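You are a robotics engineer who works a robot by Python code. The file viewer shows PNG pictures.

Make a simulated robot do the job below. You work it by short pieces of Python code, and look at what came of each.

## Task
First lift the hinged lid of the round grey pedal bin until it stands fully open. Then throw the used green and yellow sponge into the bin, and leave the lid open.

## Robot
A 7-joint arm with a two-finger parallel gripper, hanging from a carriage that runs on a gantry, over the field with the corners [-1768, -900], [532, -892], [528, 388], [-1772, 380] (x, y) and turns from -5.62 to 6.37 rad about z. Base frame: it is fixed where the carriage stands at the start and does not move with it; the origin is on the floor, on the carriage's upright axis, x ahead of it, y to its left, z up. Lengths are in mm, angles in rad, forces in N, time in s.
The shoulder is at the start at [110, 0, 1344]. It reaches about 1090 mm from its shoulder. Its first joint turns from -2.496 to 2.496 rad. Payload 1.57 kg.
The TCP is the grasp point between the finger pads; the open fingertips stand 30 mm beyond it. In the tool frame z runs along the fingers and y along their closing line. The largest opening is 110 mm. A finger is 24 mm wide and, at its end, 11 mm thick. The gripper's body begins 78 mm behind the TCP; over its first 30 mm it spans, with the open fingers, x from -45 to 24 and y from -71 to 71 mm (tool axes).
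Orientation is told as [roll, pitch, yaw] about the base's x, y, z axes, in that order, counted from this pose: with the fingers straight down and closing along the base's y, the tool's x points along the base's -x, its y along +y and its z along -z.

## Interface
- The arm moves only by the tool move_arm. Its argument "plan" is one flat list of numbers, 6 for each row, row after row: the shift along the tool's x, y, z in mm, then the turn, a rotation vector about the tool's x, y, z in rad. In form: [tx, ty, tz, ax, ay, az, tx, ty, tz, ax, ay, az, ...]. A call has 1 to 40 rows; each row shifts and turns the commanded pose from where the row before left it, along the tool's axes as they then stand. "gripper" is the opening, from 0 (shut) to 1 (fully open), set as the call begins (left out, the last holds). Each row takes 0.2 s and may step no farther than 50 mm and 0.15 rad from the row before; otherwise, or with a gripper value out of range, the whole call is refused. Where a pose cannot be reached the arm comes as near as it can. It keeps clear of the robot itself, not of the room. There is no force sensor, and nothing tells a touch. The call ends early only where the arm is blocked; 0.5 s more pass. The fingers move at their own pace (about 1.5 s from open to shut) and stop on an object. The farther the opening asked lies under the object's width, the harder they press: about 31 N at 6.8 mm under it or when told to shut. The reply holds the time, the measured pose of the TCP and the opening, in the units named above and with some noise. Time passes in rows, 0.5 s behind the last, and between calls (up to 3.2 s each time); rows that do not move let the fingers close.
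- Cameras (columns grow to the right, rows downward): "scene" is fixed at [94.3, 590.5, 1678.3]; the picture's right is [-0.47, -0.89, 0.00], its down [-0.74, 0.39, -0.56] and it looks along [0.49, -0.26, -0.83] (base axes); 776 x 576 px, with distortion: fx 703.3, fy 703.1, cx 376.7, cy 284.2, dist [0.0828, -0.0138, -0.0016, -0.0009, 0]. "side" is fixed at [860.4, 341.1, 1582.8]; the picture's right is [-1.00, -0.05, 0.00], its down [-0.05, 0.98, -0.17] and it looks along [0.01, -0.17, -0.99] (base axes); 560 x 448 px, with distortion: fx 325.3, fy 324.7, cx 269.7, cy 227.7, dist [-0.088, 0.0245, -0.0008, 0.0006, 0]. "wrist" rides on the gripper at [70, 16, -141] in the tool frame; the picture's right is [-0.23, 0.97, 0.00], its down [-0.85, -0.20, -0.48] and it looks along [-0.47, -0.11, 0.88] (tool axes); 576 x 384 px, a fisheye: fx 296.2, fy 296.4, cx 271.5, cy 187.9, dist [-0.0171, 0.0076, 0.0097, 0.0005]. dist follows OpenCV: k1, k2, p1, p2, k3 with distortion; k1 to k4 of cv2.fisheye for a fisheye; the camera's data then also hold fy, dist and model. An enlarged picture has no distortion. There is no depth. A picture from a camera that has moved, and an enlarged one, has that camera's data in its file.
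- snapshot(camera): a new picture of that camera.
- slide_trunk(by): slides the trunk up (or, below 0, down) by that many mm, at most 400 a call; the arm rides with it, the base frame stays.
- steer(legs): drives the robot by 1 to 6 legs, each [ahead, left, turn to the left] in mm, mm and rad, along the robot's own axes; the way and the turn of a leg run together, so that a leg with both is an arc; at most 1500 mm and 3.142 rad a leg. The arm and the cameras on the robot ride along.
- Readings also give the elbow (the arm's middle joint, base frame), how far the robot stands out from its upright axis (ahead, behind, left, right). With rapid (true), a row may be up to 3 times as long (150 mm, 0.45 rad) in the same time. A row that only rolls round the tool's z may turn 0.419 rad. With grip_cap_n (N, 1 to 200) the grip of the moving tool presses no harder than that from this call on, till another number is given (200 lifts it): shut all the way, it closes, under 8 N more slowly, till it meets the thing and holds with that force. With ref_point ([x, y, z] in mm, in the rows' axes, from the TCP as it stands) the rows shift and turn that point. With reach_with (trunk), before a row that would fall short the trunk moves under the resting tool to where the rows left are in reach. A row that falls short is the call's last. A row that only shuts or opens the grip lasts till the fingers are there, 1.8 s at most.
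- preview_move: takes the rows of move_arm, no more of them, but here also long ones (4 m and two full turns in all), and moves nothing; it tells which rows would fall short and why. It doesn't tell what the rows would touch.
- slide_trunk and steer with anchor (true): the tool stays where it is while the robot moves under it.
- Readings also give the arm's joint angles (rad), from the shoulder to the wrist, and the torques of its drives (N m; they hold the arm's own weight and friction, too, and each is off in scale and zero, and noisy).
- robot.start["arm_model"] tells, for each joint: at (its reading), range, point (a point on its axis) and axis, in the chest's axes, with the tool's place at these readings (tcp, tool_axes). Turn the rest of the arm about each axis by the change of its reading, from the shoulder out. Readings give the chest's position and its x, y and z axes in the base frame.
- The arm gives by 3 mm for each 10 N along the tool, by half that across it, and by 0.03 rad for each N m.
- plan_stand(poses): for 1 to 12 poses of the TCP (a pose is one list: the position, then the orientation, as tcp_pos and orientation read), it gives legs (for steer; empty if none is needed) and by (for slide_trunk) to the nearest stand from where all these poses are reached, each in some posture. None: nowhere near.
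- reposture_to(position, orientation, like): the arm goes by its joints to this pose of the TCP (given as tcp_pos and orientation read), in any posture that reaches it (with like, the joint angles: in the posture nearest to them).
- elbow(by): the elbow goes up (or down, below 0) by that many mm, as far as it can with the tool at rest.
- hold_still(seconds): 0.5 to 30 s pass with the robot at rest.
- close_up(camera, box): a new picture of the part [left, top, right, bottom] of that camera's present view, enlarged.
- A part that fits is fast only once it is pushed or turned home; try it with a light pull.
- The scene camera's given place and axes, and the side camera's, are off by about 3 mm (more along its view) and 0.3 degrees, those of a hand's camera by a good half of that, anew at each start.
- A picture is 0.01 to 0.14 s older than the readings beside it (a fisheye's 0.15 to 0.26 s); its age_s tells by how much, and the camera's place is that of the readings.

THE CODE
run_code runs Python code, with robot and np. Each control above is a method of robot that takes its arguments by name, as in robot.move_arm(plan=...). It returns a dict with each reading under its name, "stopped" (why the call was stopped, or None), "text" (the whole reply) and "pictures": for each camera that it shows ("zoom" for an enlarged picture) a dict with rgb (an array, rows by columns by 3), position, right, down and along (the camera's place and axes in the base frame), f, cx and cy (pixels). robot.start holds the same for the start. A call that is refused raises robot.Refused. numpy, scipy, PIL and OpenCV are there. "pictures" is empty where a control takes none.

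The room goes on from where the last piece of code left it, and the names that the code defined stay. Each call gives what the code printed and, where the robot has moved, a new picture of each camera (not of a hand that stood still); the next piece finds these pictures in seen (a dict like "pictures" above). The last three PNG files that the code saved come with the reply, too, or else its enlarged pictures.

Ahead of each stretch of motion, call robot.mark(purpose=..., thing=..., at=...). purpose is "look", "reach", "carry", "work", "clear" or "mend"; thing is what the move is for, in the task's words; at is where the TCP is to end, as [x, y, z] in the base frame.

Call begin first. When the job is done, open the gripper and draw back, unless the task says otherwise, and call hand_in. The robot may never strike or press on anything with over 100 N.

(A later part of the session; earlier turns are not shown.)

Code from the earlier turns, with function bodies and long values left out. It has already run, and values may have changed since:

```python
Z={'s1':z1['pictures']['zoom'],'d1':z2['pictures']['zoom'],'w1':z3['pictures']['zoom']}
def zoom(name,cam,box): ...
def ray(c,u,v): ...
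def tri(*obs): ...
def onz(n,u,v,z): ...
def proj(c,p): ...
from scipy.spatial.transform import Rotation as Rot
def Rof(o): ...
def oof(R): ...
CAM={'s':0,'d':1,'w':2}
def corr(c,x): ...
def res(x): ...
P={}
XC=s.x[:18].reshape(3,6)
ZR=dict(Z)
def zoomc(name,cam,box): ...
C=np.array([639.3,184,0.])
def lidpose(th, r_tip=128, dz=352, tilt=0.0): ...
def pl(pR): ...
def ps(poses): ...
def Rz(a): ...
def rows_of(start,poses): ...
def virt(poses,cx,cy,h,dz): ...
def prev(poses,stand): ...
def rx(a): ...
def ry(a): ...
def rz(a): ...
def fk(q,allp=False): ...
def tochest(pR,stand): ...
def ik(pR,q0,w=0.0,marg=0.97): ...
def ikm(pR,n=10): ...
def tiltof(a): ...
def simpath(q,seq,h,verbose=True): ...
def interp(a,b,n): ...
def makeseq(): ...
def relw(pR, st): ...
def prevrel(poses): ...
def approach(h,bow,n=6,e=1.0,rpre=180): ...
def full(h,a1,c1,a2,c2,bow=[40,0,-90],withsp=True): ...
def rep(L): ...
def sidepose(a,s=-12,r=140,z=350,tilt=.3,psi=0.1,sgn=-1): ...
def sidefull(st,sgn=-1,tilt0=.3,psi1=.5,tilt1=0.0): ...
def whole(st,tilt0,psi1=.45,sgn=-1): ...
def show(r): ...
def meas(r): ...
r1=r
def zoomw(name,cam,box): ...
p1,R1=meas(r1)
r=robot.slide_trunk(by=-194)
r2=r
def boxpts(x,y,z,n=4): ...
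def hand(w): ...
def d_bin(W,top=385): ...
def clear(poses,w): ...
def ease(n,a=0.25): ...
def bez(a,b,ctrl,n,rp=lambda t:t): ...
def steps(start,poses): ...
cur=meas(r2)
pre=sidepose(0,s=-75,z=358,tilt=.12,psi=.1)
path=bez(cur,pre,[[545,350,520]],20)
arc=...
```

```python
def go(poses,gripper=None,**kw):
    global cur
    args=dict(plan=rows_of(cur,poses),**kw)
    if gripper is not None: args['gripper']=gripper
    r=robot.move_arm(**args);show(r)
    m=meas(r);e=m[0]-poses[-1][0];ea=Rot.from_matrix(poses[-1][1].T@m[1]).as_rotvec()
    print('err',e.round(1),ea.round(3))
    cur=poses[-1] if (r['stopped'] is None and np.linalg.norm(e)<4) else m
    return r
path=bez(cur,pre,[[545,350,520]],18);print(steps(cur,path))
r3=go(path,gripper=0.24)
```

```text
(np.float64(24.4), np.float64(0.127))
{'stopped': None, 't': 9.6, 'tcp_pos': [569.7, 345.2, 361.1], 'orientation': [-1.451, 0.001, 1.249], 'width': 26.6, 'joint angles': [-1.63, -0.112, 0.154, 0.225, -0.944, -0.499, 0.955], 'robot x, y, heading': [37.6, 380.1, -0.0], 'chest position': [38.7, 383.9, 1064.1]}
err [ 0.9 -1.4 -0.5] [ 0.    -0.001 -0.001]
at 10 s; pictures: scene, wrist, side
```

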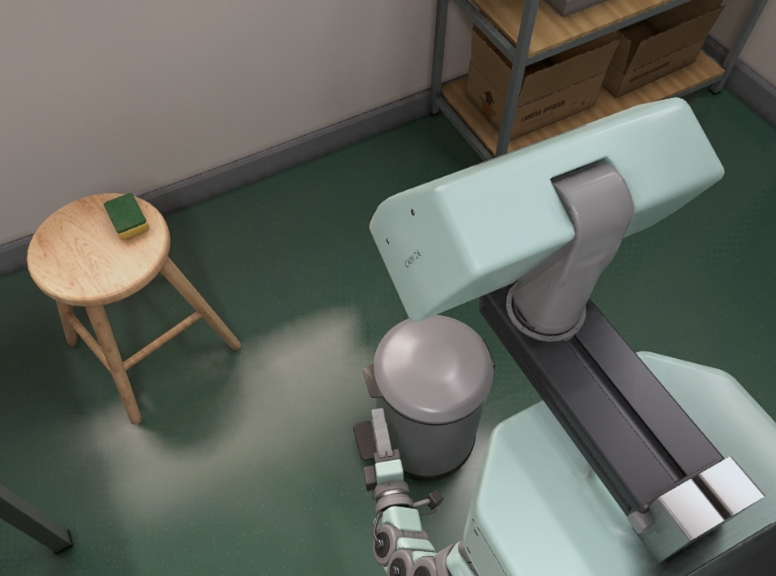

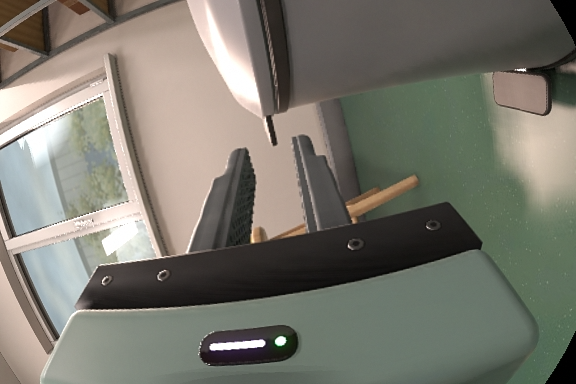

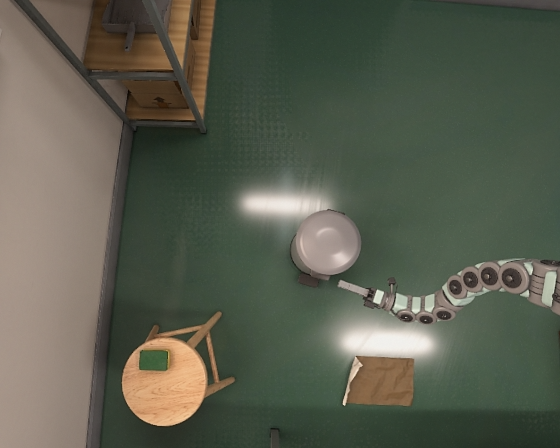

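```python
zoomw('w9','wrist',[215,80,325,175]);zoomw('s7','scene',[340,355,420,445]);zoomw('d7','side',[300,258,370,305])
for k in ('tabP','tabM','rootP','rootM'): print(k,proj('w9',P[k]).round(1),proj('s7',P[k]).round(1),proj('d7',P[k]).round(1))
p3,R3=meas(r3)
for t in ([12,13.3,30],[12,-13.3,30],[-12,-13.3,30],[12,-24.3,30],[-12,-24.3,30]): print(t,[proj(n,p3+R3@np.array(t)).round(1) for n in('w9','s7','d7')])
print(Z['w9']['position'])
```

```text
tabP [267.6 326.6] [273.5  86.7] [ 83.1 178.2]
tabM [300.8 407.7] [327.1 271.8] [220.7 216.6]
rootP [235.8 192.5] [346.3  54.9] [ 86.  122.7]
rootM [271.  248.6] [408.1 266.9] [242.4 167.5]
[12, 13.3, 30] [array([378.1, 341.2]), array([414.9, 393.6]), array([312.8, 206.6])]
[12, -13.3, 30] [array([169.9, 387.8]), array([413.1, 350.2]), array([318.5, 203.9])]
[-12, -13.3, 30] [array([218.3, 554.5]), array([336.4, 362.2]), array([301.5, 252.4])]
[12, -24.3, 30] [array([ 85.8, 406.6]), array([412.4, 331.8]), array([321. , 202.8])]
[-12, -24.3, 30] [array([138.6, 571.3]), array([335.2, 343.9]), array([303.8, 251.6])]
[410.4 323.7 361.9]
at 10 s; pictures: 138_zoom.png, 139_zoom.png, 140_zoom.png
```

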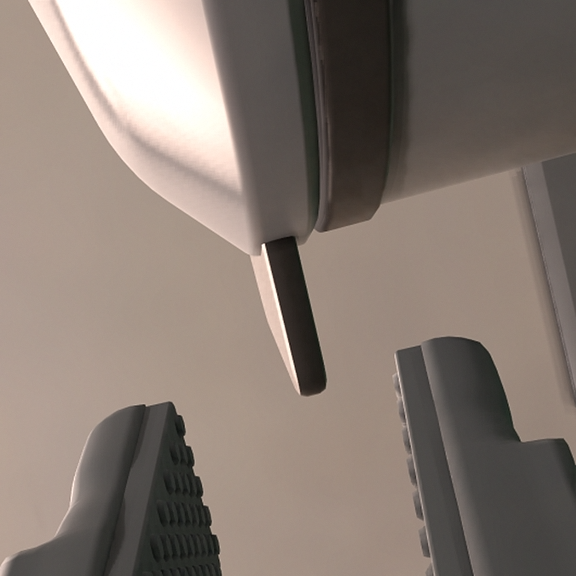

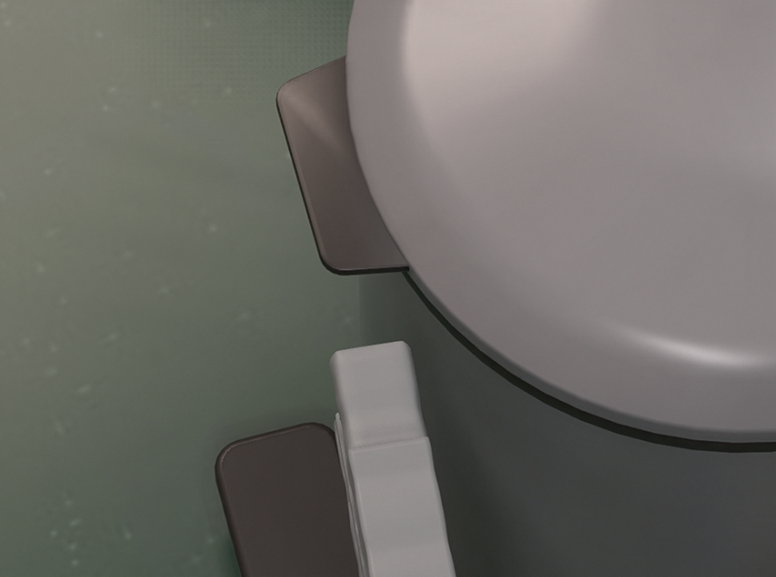

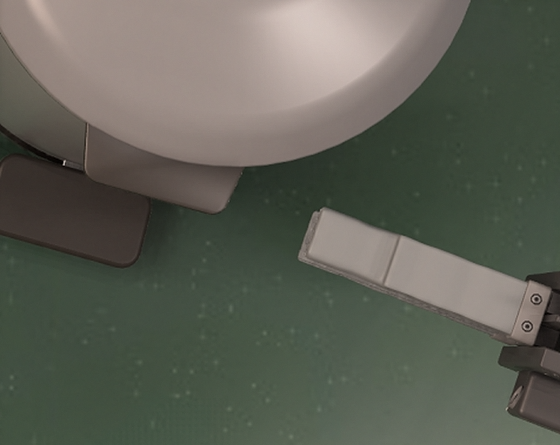

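```python
G=dict(s=-8,r=141,z=352.7)
g0=sidepose(0,tilt=.12,psi=.1,**G)
robot.mark(purpose='reach',thing='lid of the pedal bin',at=[float(v) for v in g0[0]])
path=bez(cur,g0,[],6);print(steps(cur,path))
r4=go(path,gripper=0.18)
zoomw('w10','wrist',[215,80,325,175]);zoomw('s8','scene',[340,355,420,445]);zoomw('d8','side',[300,258,370,305])
```

```text
(np.float64(12.6), np.float64(0.0))
{'stopped': None, 't': 11.2, 'tcp_pos': [634.3, 331.3, 355.4], 'orientation': [-1.453, 0.0, 1.252], 'width': 19.2, 'joint angles': [-1.635, -0.054, 0.213, 0.112, -0.949, -0.408, 1.115], 'robot x, y, heading': [37.6, 380.1, -0.0], 'chest position': [38.5, 383.7, 1064.1]}
err [-0.1 -1.4 -0.9] [ 0.002 -0.004 -0.   ]
at 11 s; pictures: scene, wrist, side, 142_zoom.png, 143_zoom.png, 144_zoom.png
```

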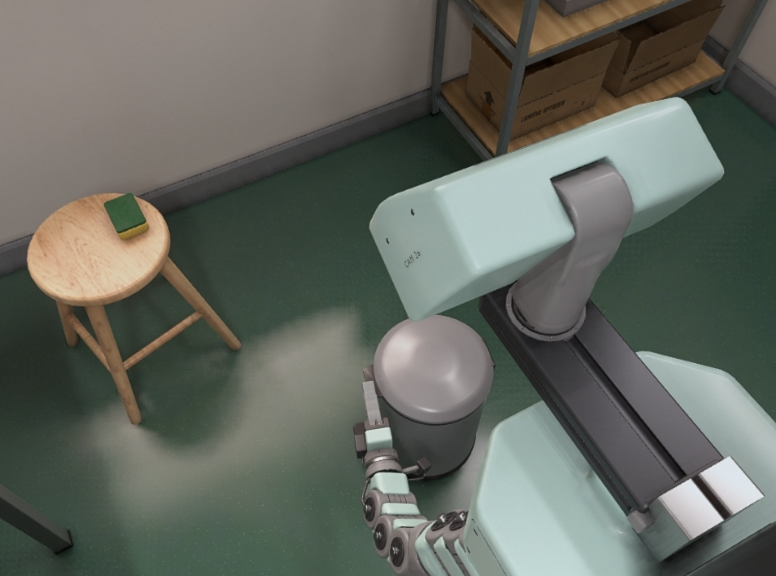

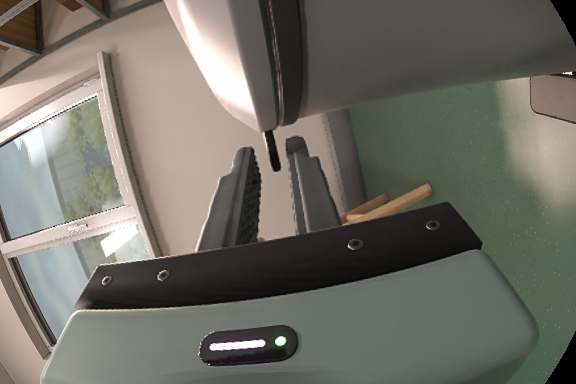

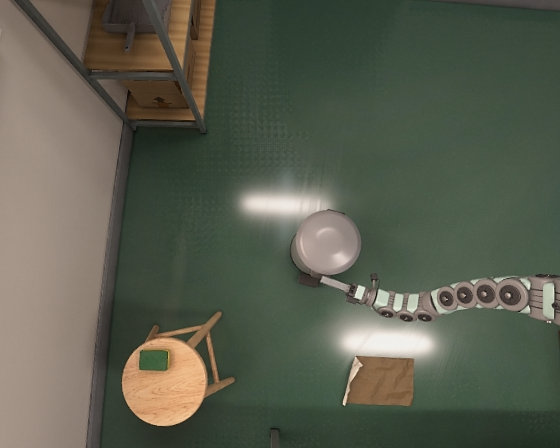

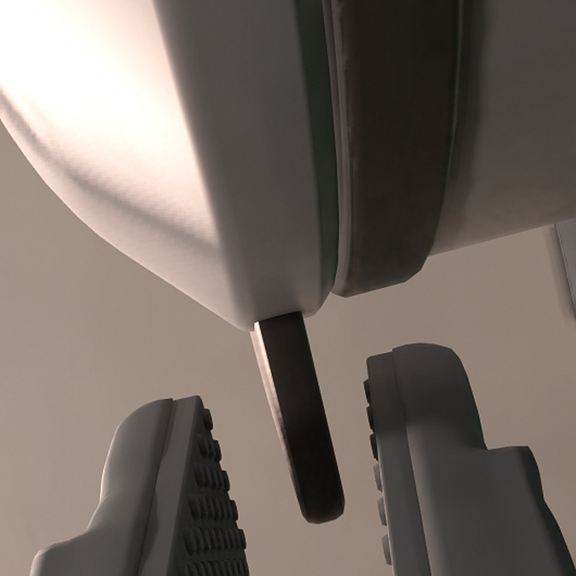

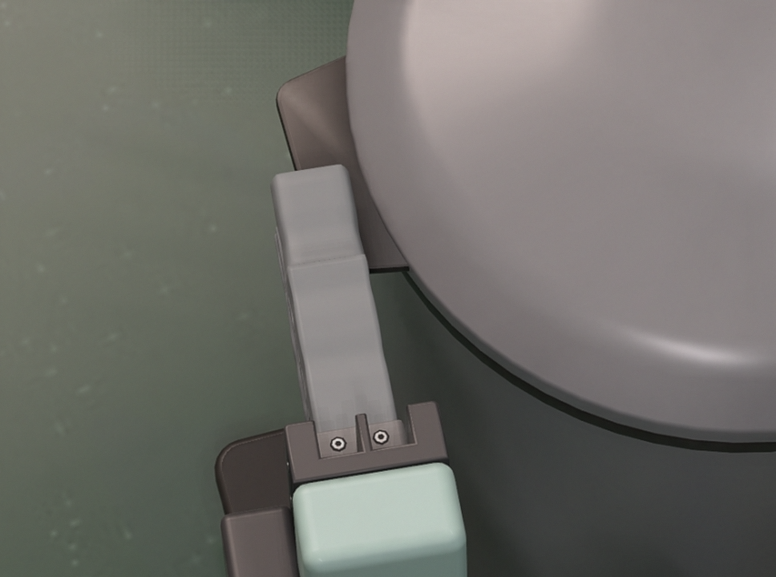

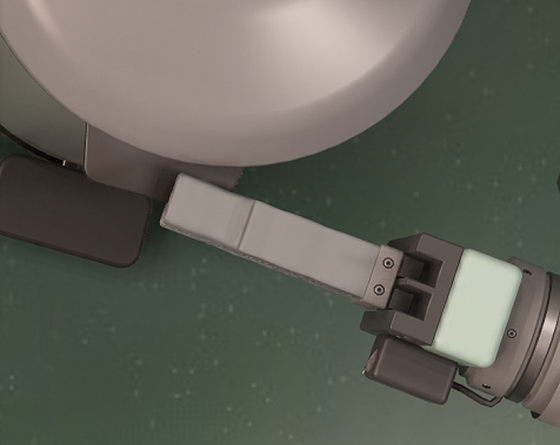

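```python
def arcpose(a,dr=0.):
    return sidepose(a,s=-8,r=np.interp(a,[0,15],[141,140])+dr,z=np.interp(a,[0,60],[352.7,354]),tilt=np.interp(a,[0,60],[.12,0]),psi=np.interp(a,[0,90],[.1,.25]))
path=[arcpose(a) for a in 50*ease(14)]
t=prevrel(path+[arcpose(a) for a in range(55,121,5)]);print(t,steps(cur,path))
if t.startswith('every'):
    robot.mark(purpose='work',thing='lid of the pedal bin',at=[float(v) for v in arcpose(100)[0]])
    r5=go(path,gripper=0.135)
    zoomw('w11','wrist',[215,80,325,175]);zoomw('s9','scene',[360,270,520,450]);zoomw('d9','side',[280,195,390,295])
```

```text
every row is in reach (np.float64(20.1), np.float64(0.076))
{'stopped': None, 't': 15.1, 'tcp_pos': [614.8, 236.8, 558.2], 'orientation': [-1.339, -0.851, 1.071], 'width': 14.7, 'joint angles': [-0.595, -0.227, 0.578, 0.469, -0.634, -0.405, 1.375], 'robot x, y, heading': [37.6, 380.1, -0.0], 'chest position': [40.0, 383.2, 1069.1]}
err [ 1.5 -2.   0.9] [-0.001 -0.002 -0.002]
at 15 s; pictures: scene, wrist, side, 148_zoom.png, 149_zoom.png, 150_zoom.png
```

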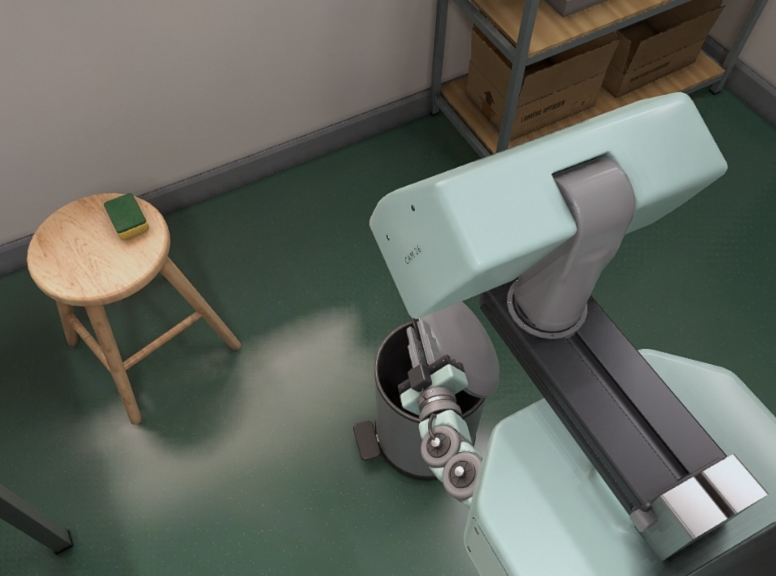

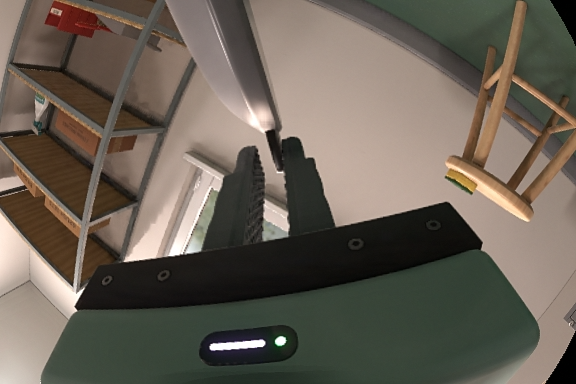

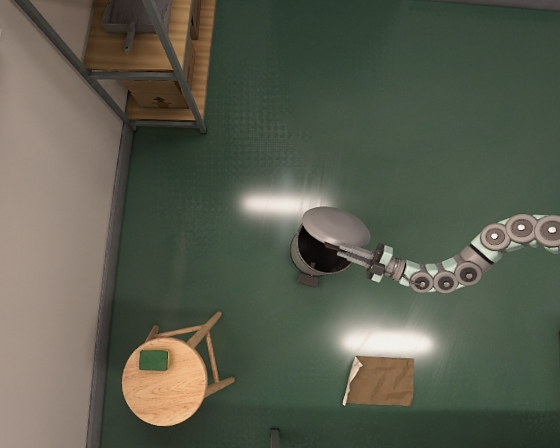

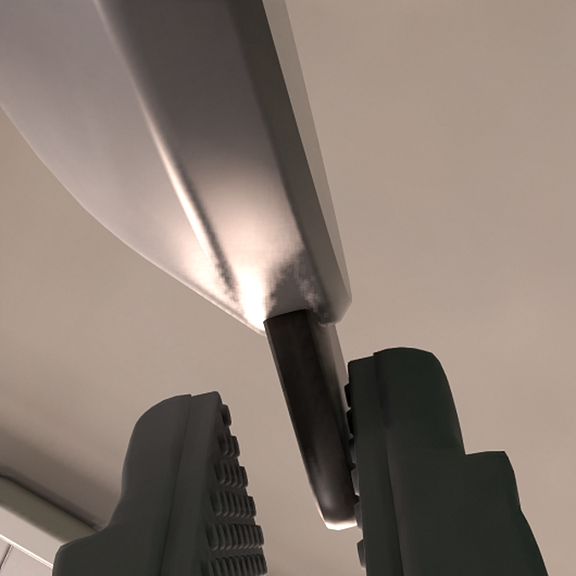

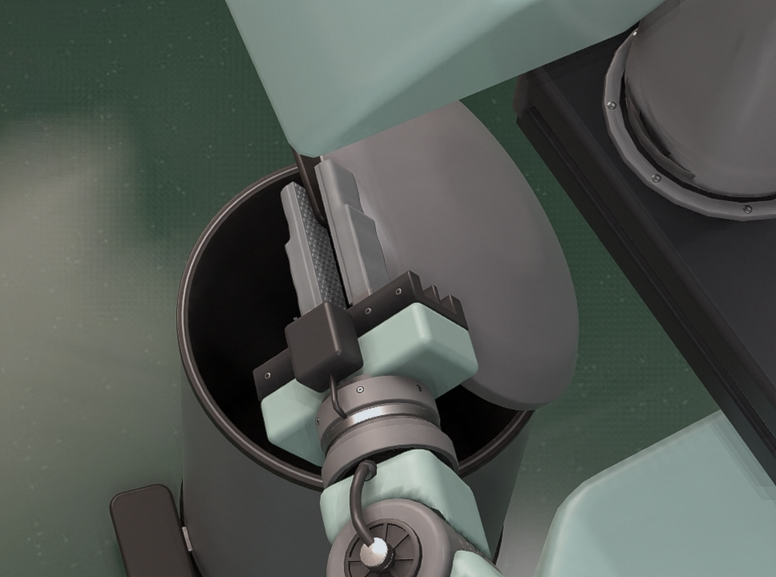

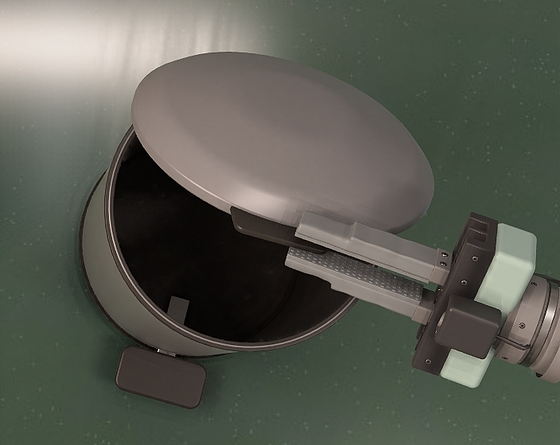

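```python
path=[arcpose(a) for a in 50+39*ease(12)]
t=prevrel(path+[arcpose(a) for a in range(92,121,4)]);print(t,steps(cur,path))
def looks(i):
    zoomw('w%d'%i,'wrist',[215,80,325,175]);zoomw('s%d'%i,'scene',[345,290,525,490]);zoomw('d%d'%i,'side',[280,185,390,295])
if t.startswith('every'):
    r6=go(path);looks(12)
```

```text
every row is in reach (np.float64(18.2), np.float64(0.068))
{'stopped': None, 't': 18.0, 'tcp_pos': [578.1, 74.5, 620.0], 'orientation': [-0.081, -1.328, -0.141], 'width': 14.6, 'joint angles': [0.489, -0.105, 0.641, 0.471, 0.257, -0.019, 0.934], 'robot x, y, heading': [37.6, 380.1, -0.0], 'chest position': [40.2, 384.0, 1064.2]}
err [ 1.3 -1.3  0.6] [-0.003 -0.006 -0.003]
at 18 s; pictures: scene, wrist, side, 154_zoom.png, 155_zoom.png, 156_zoom.png
```

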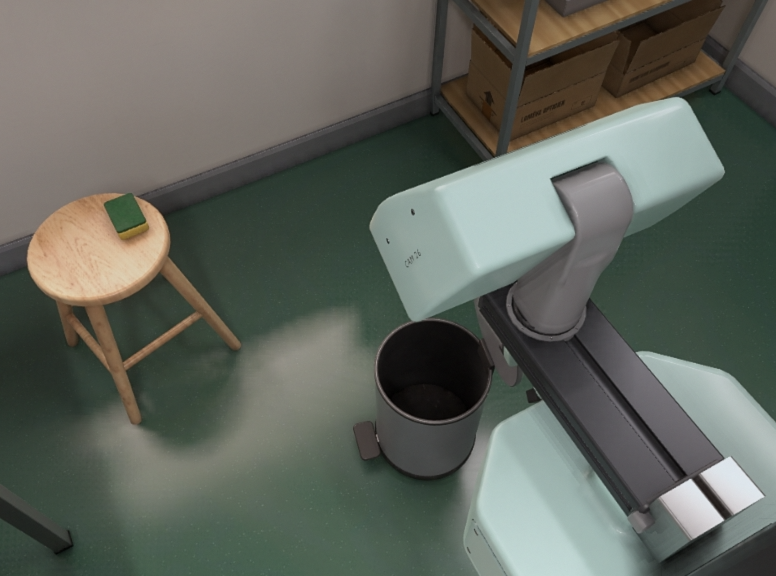

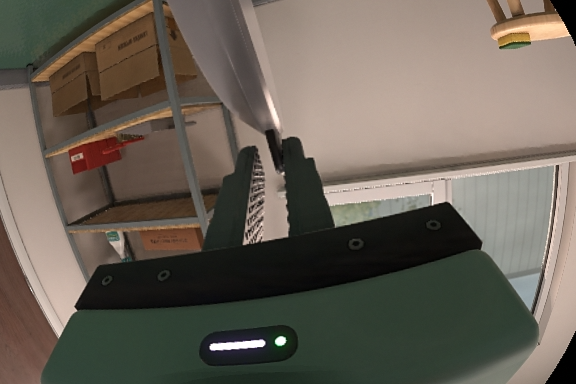

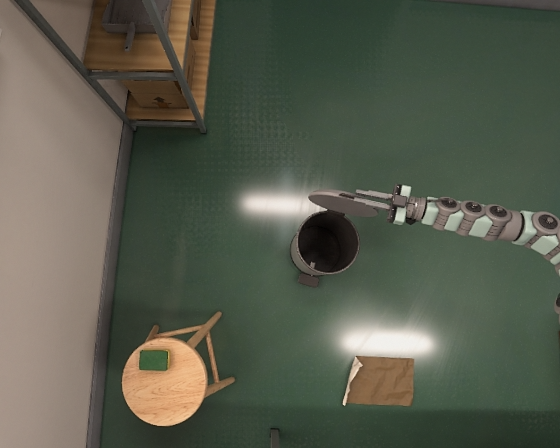

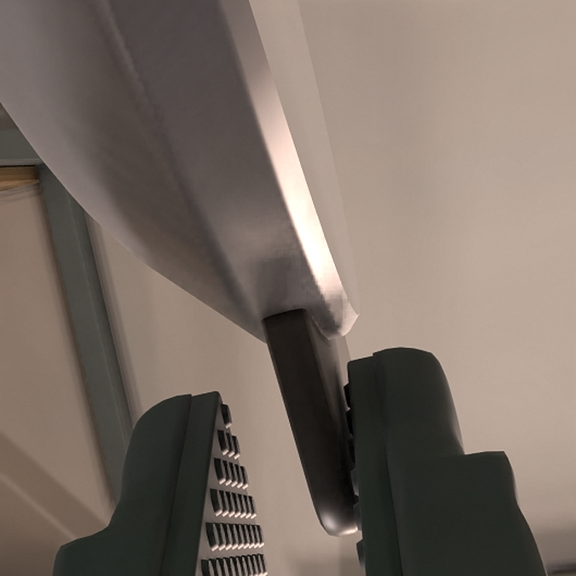

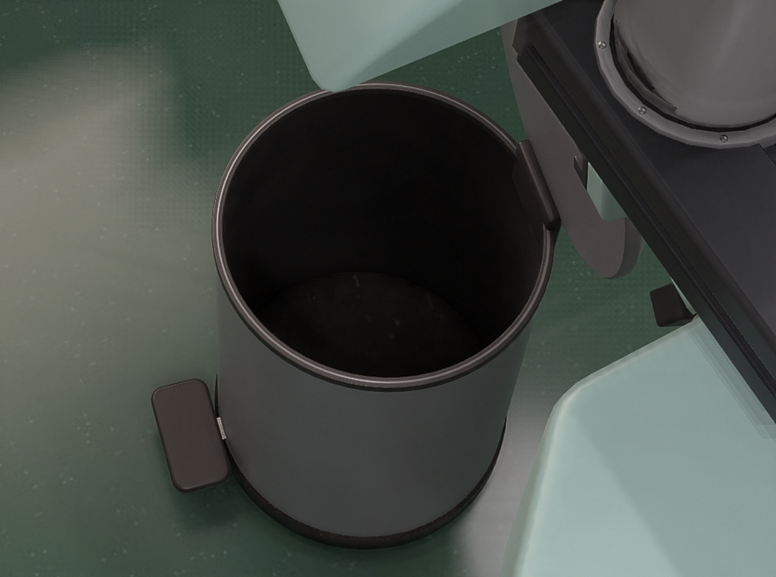

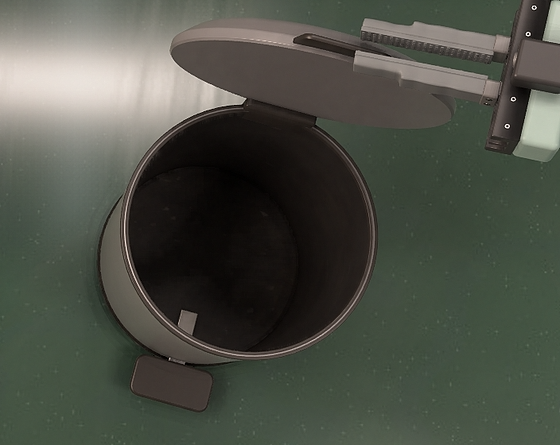

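```python
import cv2
def shift(a,b,box):
    A=cv2.cvtColor(Z[a]['rgb'],cv2.COLOR_RGB2GRAY).astype(np.float32);B=cv2.cvtColor(Z[b]['rgb'],cv2.COLOR_RGB2GRAY).astype(np.float32)
    l,t,r_,bt=box;m=25
    res_=cv2.matchTemplate(B[t-m:bt+m,l-m:r_+m],A[t:bt,l:r_],cv2.TM_CCOEFF_NORMED);_,v,_,loc=cv2.minMaxLoc(res_)
    return loc[0]-m,loc[1]-m,round(v,2)
print('pedal now vs start',onz('s12',150,390,45),onz('s1',165,360,45))
path=[arcpose(a) for a in 89+7*ease(4)]
r7=go(path);looks(13)
print(shift('s12','s13',(200,250,330,400)),shift('s12','s13',(140,370,240,500)),shift('d12','d13',(110,230,320,370)))
```

```text
pedal now vs start [721.4 343.7  45. ] [722.2 342.7  45. ]
{'stopped': None, 't': 18.3, 'tcp_pos': [578.0, 74.5, 619.8], 'orientation': [-0.083, -1.328, -0.141], 'width': 14.6, 'joint angles': [0.489, -0.105, 0.641, 0.473, 0.255, -0.019, 0.934], 'robot x, y, heading': [37.6, 380.1, -0.0], 'chest position': [40.2, 384.0, 1064.2]}
err [ 8.4 30.6  2.2] [ 0.029 -0.008 -0.121]
(0, 0, 1.0) (0, 0, 1.0) (0, 0, 1.0)
at 18 s; pictures: scene, wrist, side, 159_zoom.png, 160_zoom.png, 161_zoom.png
```

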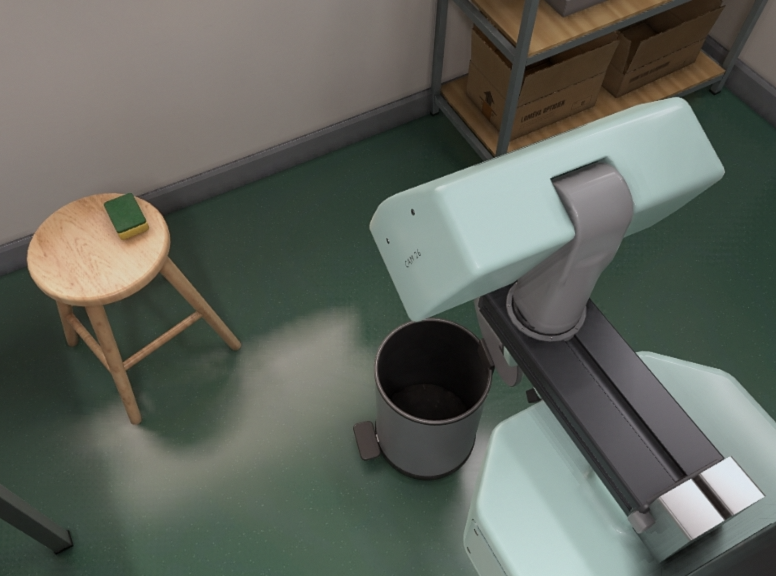

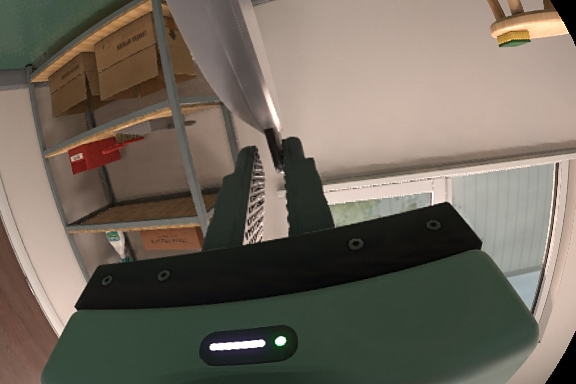

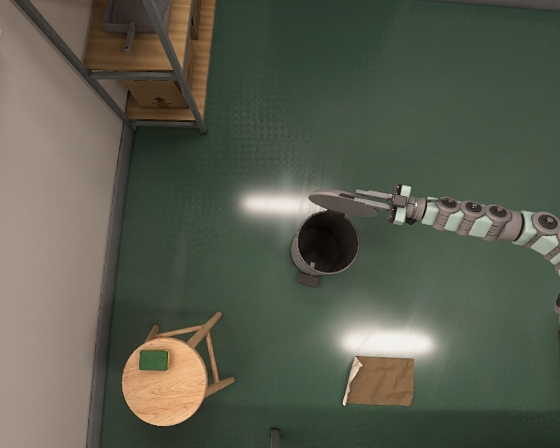

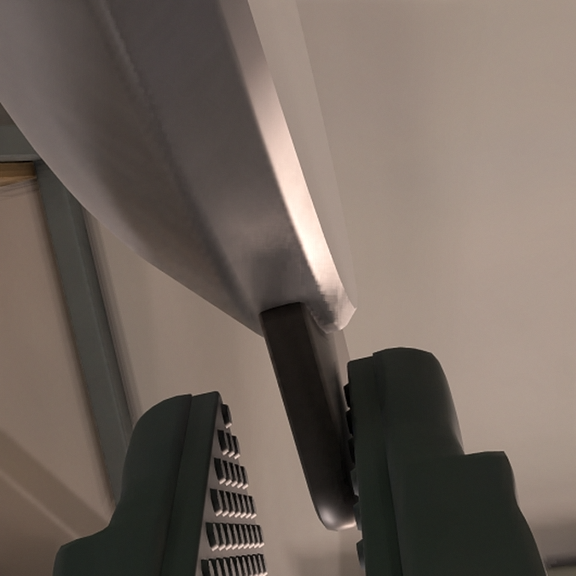

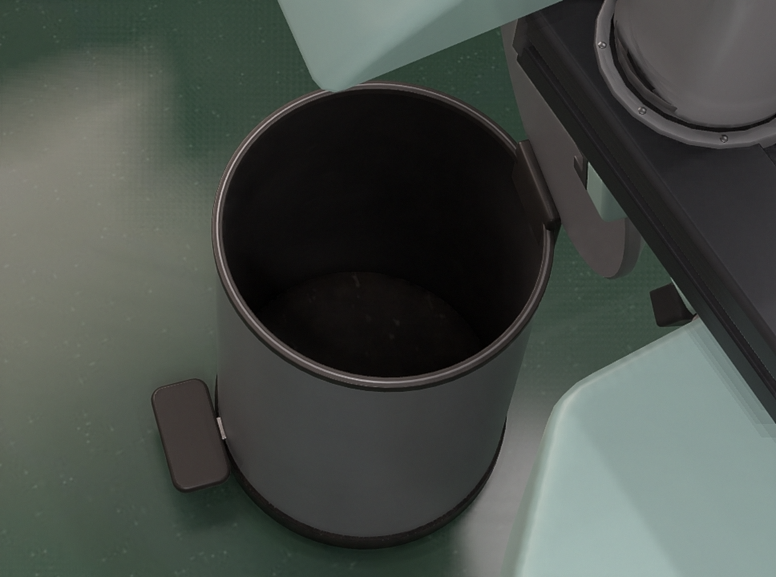

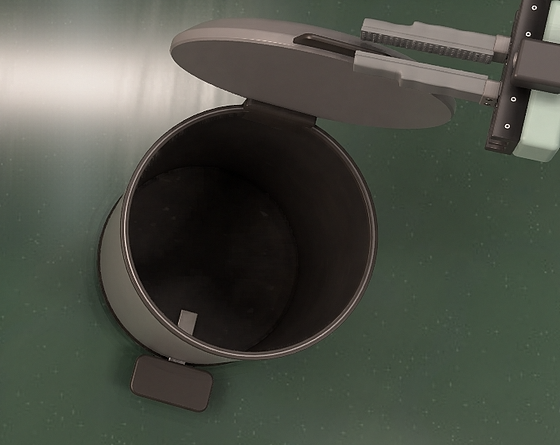

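```python
print(r7['text'])
print(prevrel([arcpose(a) for a in 89+7*ease(4)]))
print(prevrel([arcpose(a) for a in range(92,121,4)]))
```

```text
t: 18.3
tcp_pos: [578.0, 74.5, 619.8]
orientation: [-0.083, -1.328, -0.141]
width: 14.6
joint angles: [0.489, -0.105, 0.641, 0.473, 0.255, -0.019, 0.934]
joint torques: [-0.09, 7.63, 4.29, 1.7, -0.01, 0.56, 0.01]
elbow: [114.5, 170.5, 731.6]
out of reach, approached as far as the arm can: row 1 (row 1: joint 3 at its end (1 is at the shoulder); short by 8.0 mm and 0.035 rad)
joints allow a turn about the tool's z of: [4.712, 0.0]
trunk travel left (down, up): [-3.0, 592.0]
robot x, y, heading: [37.6, 380.1, -0.0]
stands out: [574.0, 140.0, 109.0, 347.0]
chest position: [40.2, 384.0, 1064.2]
chest axes: [[1.0, 0.0, 0.0], [0.0, 1.0, 0.0], [0.0, 0.0, 1.0]]
would fall short: row 1, 2, 3, 4 (row 1: joint 3 at its end (1 is at the shoulder); short by 8.0 mm and 0.035 rad; another posture of the arm reaches the last pose; with reach_with the robot looks for a place from which the rows are in reach)
would fall short: row 1, 2, 3, 4, 5, 6, 7 (row 1: joint 3 at its end (1 is at the shoulder); short by 13.0 mm and 0.052 rad; another posture of the arm reaches the last pose; with reach_with the robot looks for a place from which the rows are in reach)
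at 18 s; pictures: scene, wrist, side
```

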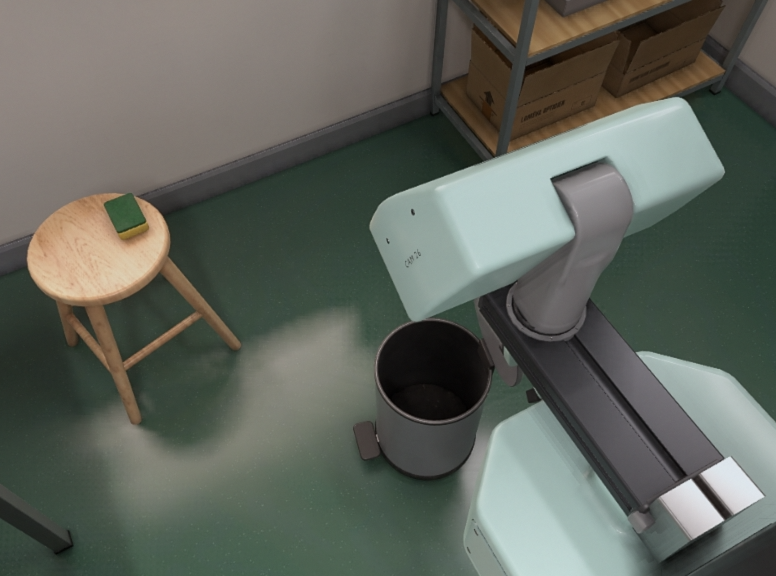

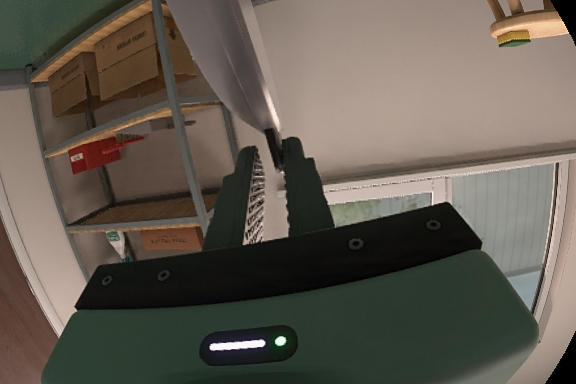

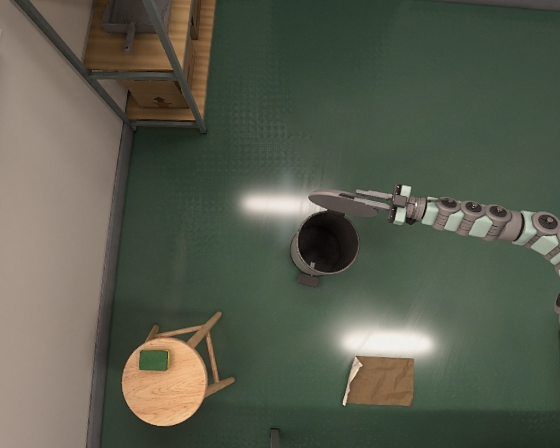

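```python
off=cur[0]-arcpose(89)[0];print(off,Rot.from_matrix(arcpose(89)[1].T@cur[1]).as_rotvec())
def arc2(a,kt,kp):
    u=min(a-89,20)/10
    p,R=sidepose(a,s=-8,r=140,z=354,tilt=kt*u,psi=.248+kp*u);return p+off,R
for kt in (0,-0.04,-0.08,-0.12):
    for kp in (-0.1,0,0.1):
        t=prevrel([arc2(a,kt,kp) for a in 89+7*ease(4)]+[arc2(a,kt,kp) for a in range(98,117,2)])
        print(kt,kp,t[:140])
```

```text
[ 1.227 -1.327  0.415] [-0.001 -0.006 -0.003]
0 -0.1 would fall short: row 1 (row 1: joint 3 at its end (1 is at the shoulder); short by 6.0 mm and 0.017 rad; another posture of the arm reaches
0 0 would fall short: row 1, 2, 3, 4, 5, 6 (row 1: joint 3 at its end (1 is at the shoulder); short by 8.0 mm and 0.035 rad; another posture of 
0 0.1 would fall short: row 1, 2, 3, 4, 5, 6, 7, 8, 9, 10, 11, 12, 13, 14 (row 1: joint 3 at its end (1 is at the shoulder); short by 8.0 mm and 0
-0.04 -0.1 every row is in reach
-0.04 0 would fall short: row 1, 2, 4 (row 1: joint 3 at its end (1 is at the shoulder); short by 8.0 mm and 0.035 rad; another posture of the arm r
-0.04 0.1 would fall short: row 1, 2, 3, 4, 5, 6, 7, 8, 9, 10, 11, 12, 13, 14 (row 1: joint 3 at its end (1 is at the shoulder); short by 8.0 mm and 0
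-0.08 -0.1 every row is in reach
-0.08 0 every row is in reach
-0.08 0.1 would fall short: row 1, 2, 3, 4, 5, 6, 7, 8, 9, 10, 11, 12, 13, 14 (row 1: joint 3 at its end (1 is at the shoulder); short by 8.0 mm and 0
-0.12 -0.1 every row is in reach
-0.12 0 every row is in reach
-0.12 0.1 would fall short: row 1 (row 1: joint 3 at its end (1 is at the shoulder); short by 8.0 mm and 0.035 rad; another posture of the arm reaches
at 18 s; pictures: scene, wrist, side
```

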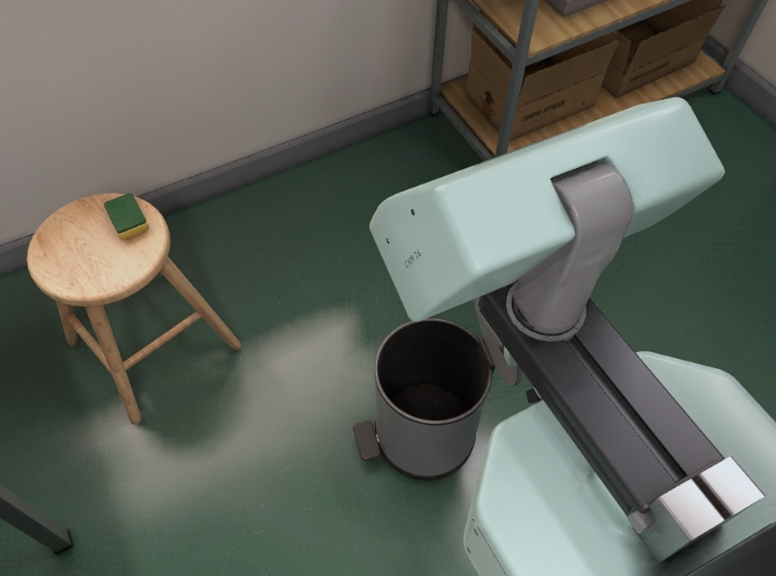

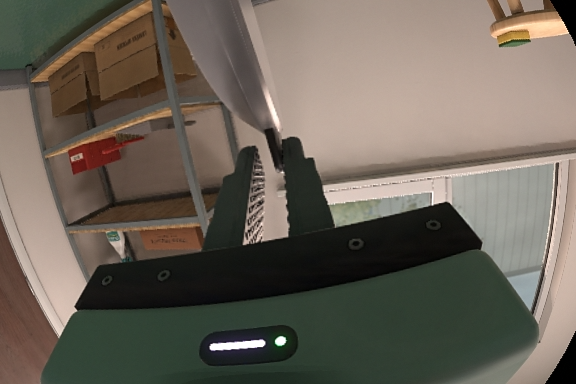

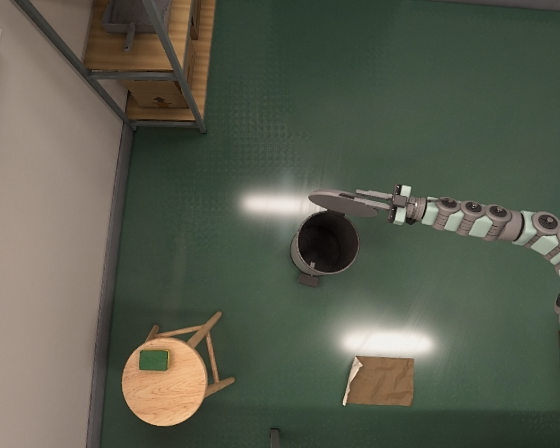

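```python
A2=lambda a:arc2(a,-0.08,-0.06)
path=[A2(a) for a in 89+7*ease(4)]
t=prevrel(path+[A2(a) for a in range(98,117,2)]);print(t)
if t.startswith('every'):
    r8=go(path);looks(14)
    print(shift('s12','s14',(200,250,330,400)),shift('s12','s14',(140,370,240,500)),shift('d12','d14',(110,230,320,370)))
```

```text
every row is in reach
{'stopped': None, 't': 19.5, 'tcp_pos': [569.5, 43.4, 617.7], 'orientation': [0.424, -1.343, -0.69], 'width': 14.6, 'joint angles': [0.466, -0.099, 0.614, 0.44, 0.298, 0.012, 0.97], 'robot x, y, heading': [37.6, 380.1, -0.0], 'chest position': [40.2, 384.0, 1064.2]}
err [-1.4 -1.   0.8] [-0.002 -0.003 -0.001]
(0, 0, 1.0) (0, 0, 1.0) (0, 0, 0.99)
at 20 s; pictures: scene, wrist, side, 181_zoom.png, 182_zoom.png, 183_zoom.png
```

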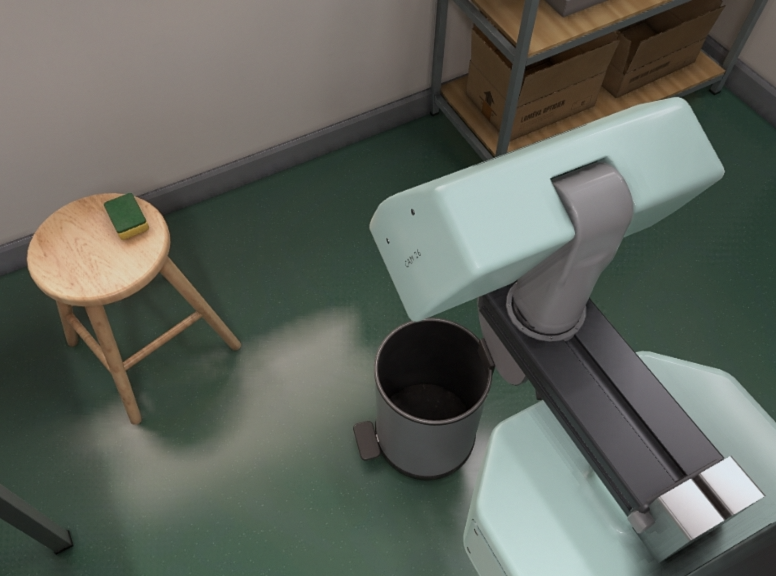

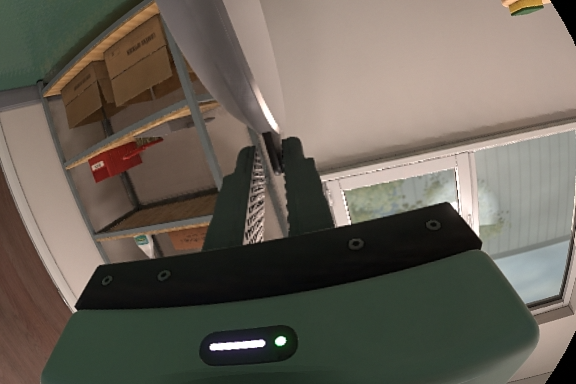

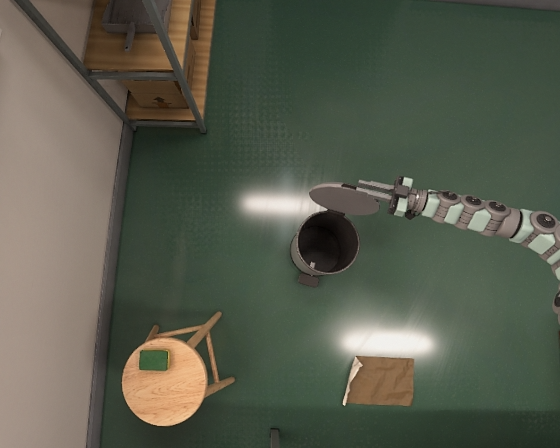

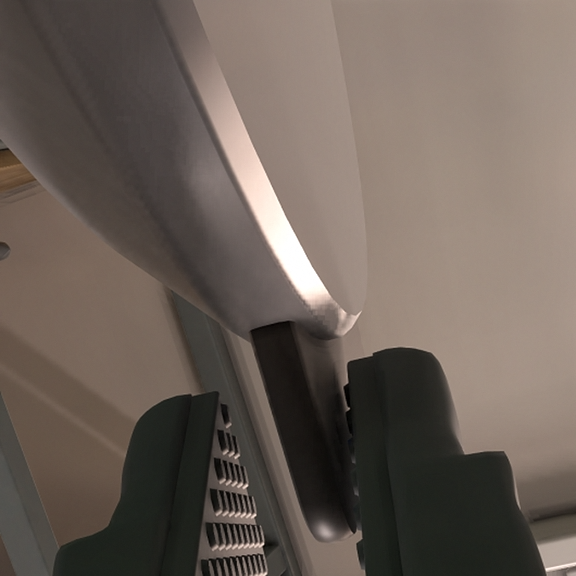

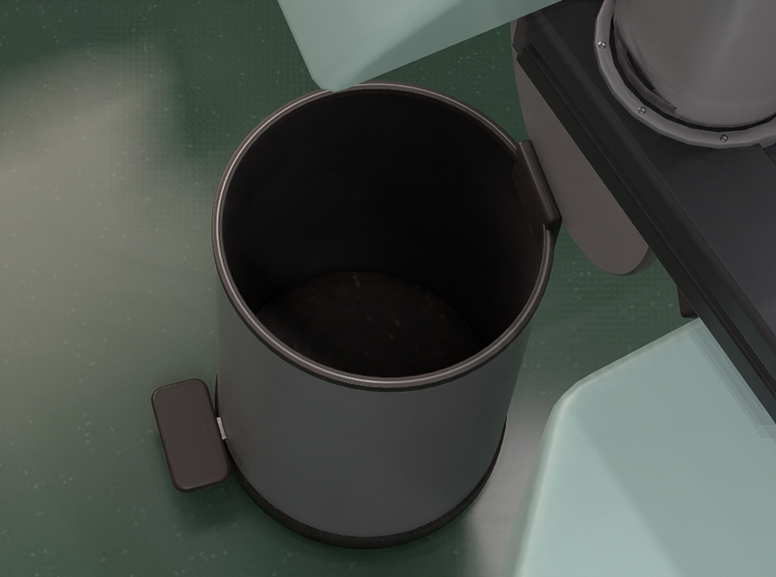

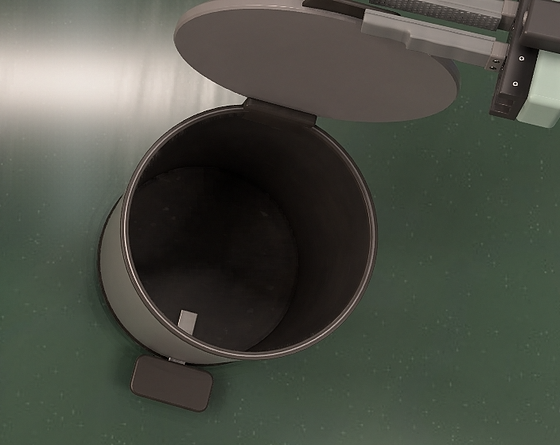

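```python
def looks(i):
    zoomw('w%d'%i,'wrist',[215,80,325,175]);zoomw('s%d'%i,'scene',[345,290,525,490]);zoomw('d%d'%i,'side',[280,185,390,295])
    print(shift('s12','s%d'%i,(200,250,330,400)),shift('s12','s%d'%i,(140,370,240,500)),shift('d12','d%d'%i,(110,230,320,370)))
path=[A2(a) for a in 96+6.5*ease(4)]
t=prevrel(path+[A2(a) for a in range(104,117,2)]);print(t)
if t.startswith('every'):
    r9=go(path);looks(15)
```

```text
every row is in reach
{'stopped': None, 't': 20.8, 'tcp_pos': [566.6, 19.9, 612.1], 'orientation': [0.811, -1.299, -1.118], 'width': 14.9, 'joint angles': [0.443, -0.094, 0.593, 0.415, 0.337, 0.03, 1.009], 'robot x, y, heading': [37.6, 380.1, -0.0], 'chest position': [40.9, 383.7, 1064.9]}
err [2.  2.9 1. ] [-0.005  0.001 -0.004]
(19, -10, 0.98) (2, -5, 0.95) (5, -14, 0.87)
at 21 s; pictures: scene, wrist, side, 187_zoom.png, 188_zoom.png, 189_zoom.png
```

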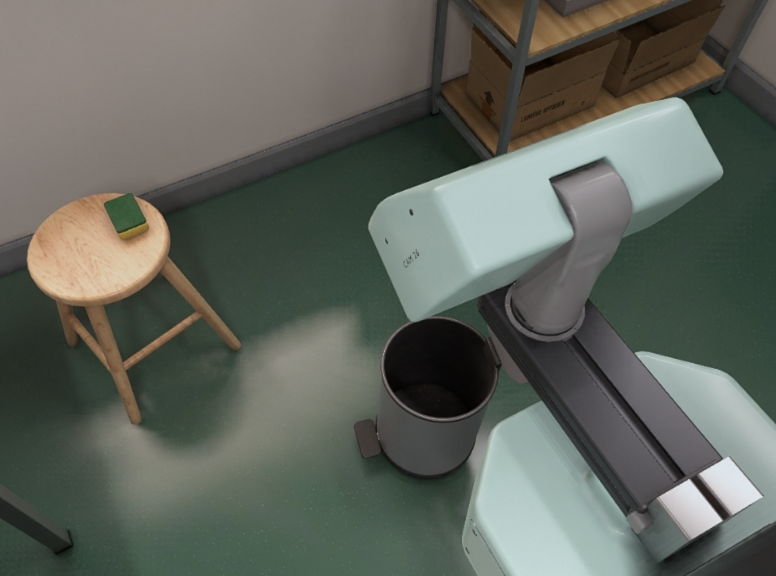

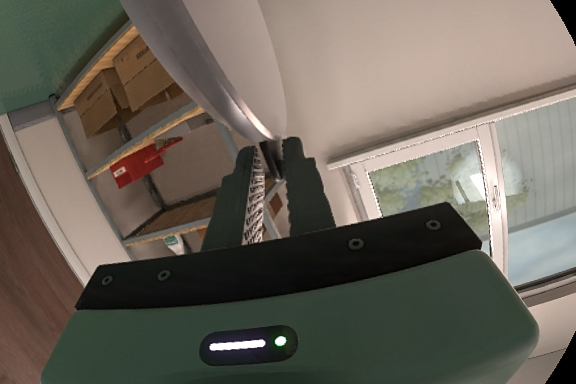

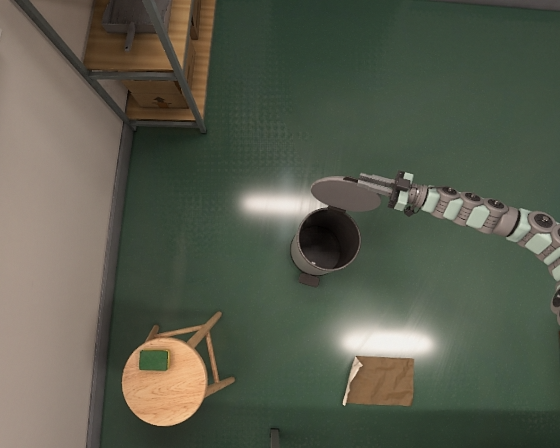

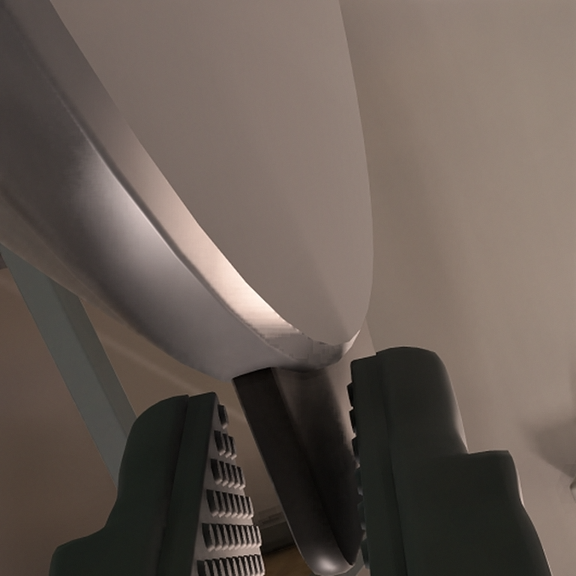

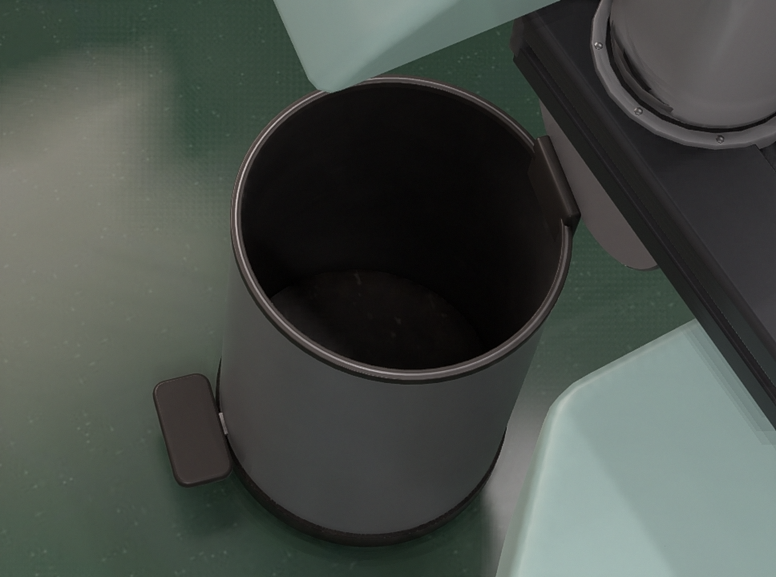

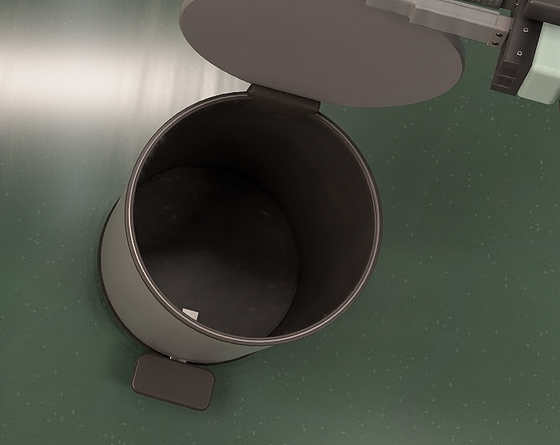

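```python
path=[A2(a) for a in 102.5-5*ease(5)]
t=prevrel(path);print(t)
if t.startswith('every'):
    robot.mark(purpose='clear',thing='lid of the pedal bin',at=[float(v) for v in path[-1][0]])
    r10=go(path,gripper=0.4);looks(16)
```

```text
every row is in reach
{'stopped': None, 't': 22.3, 'tcp_pos': [571.1, 36.3, 617.6], 'orientation': [0.534, -1.332, -0.81], 'width': 44.4, 'joint angles': [0.457, -0.098, 0.611, 0.435, 0.316, 0.014, 0.979], 'robot x, y, heading': [37.6, 380.1, -0.0], 'chest position': [40.1, 383.4, 1065.1]}
err [ 1.6 -1.7  1.7] [-0.002  0.001  0.003]
(0, 0, 1.0) (0, 0, 0.99) (0, 0, 0.98)
at 22 s; pictures: scene, wrist, side, 193_zoom.png, 194_zoom.png, 195_zoom.png
```

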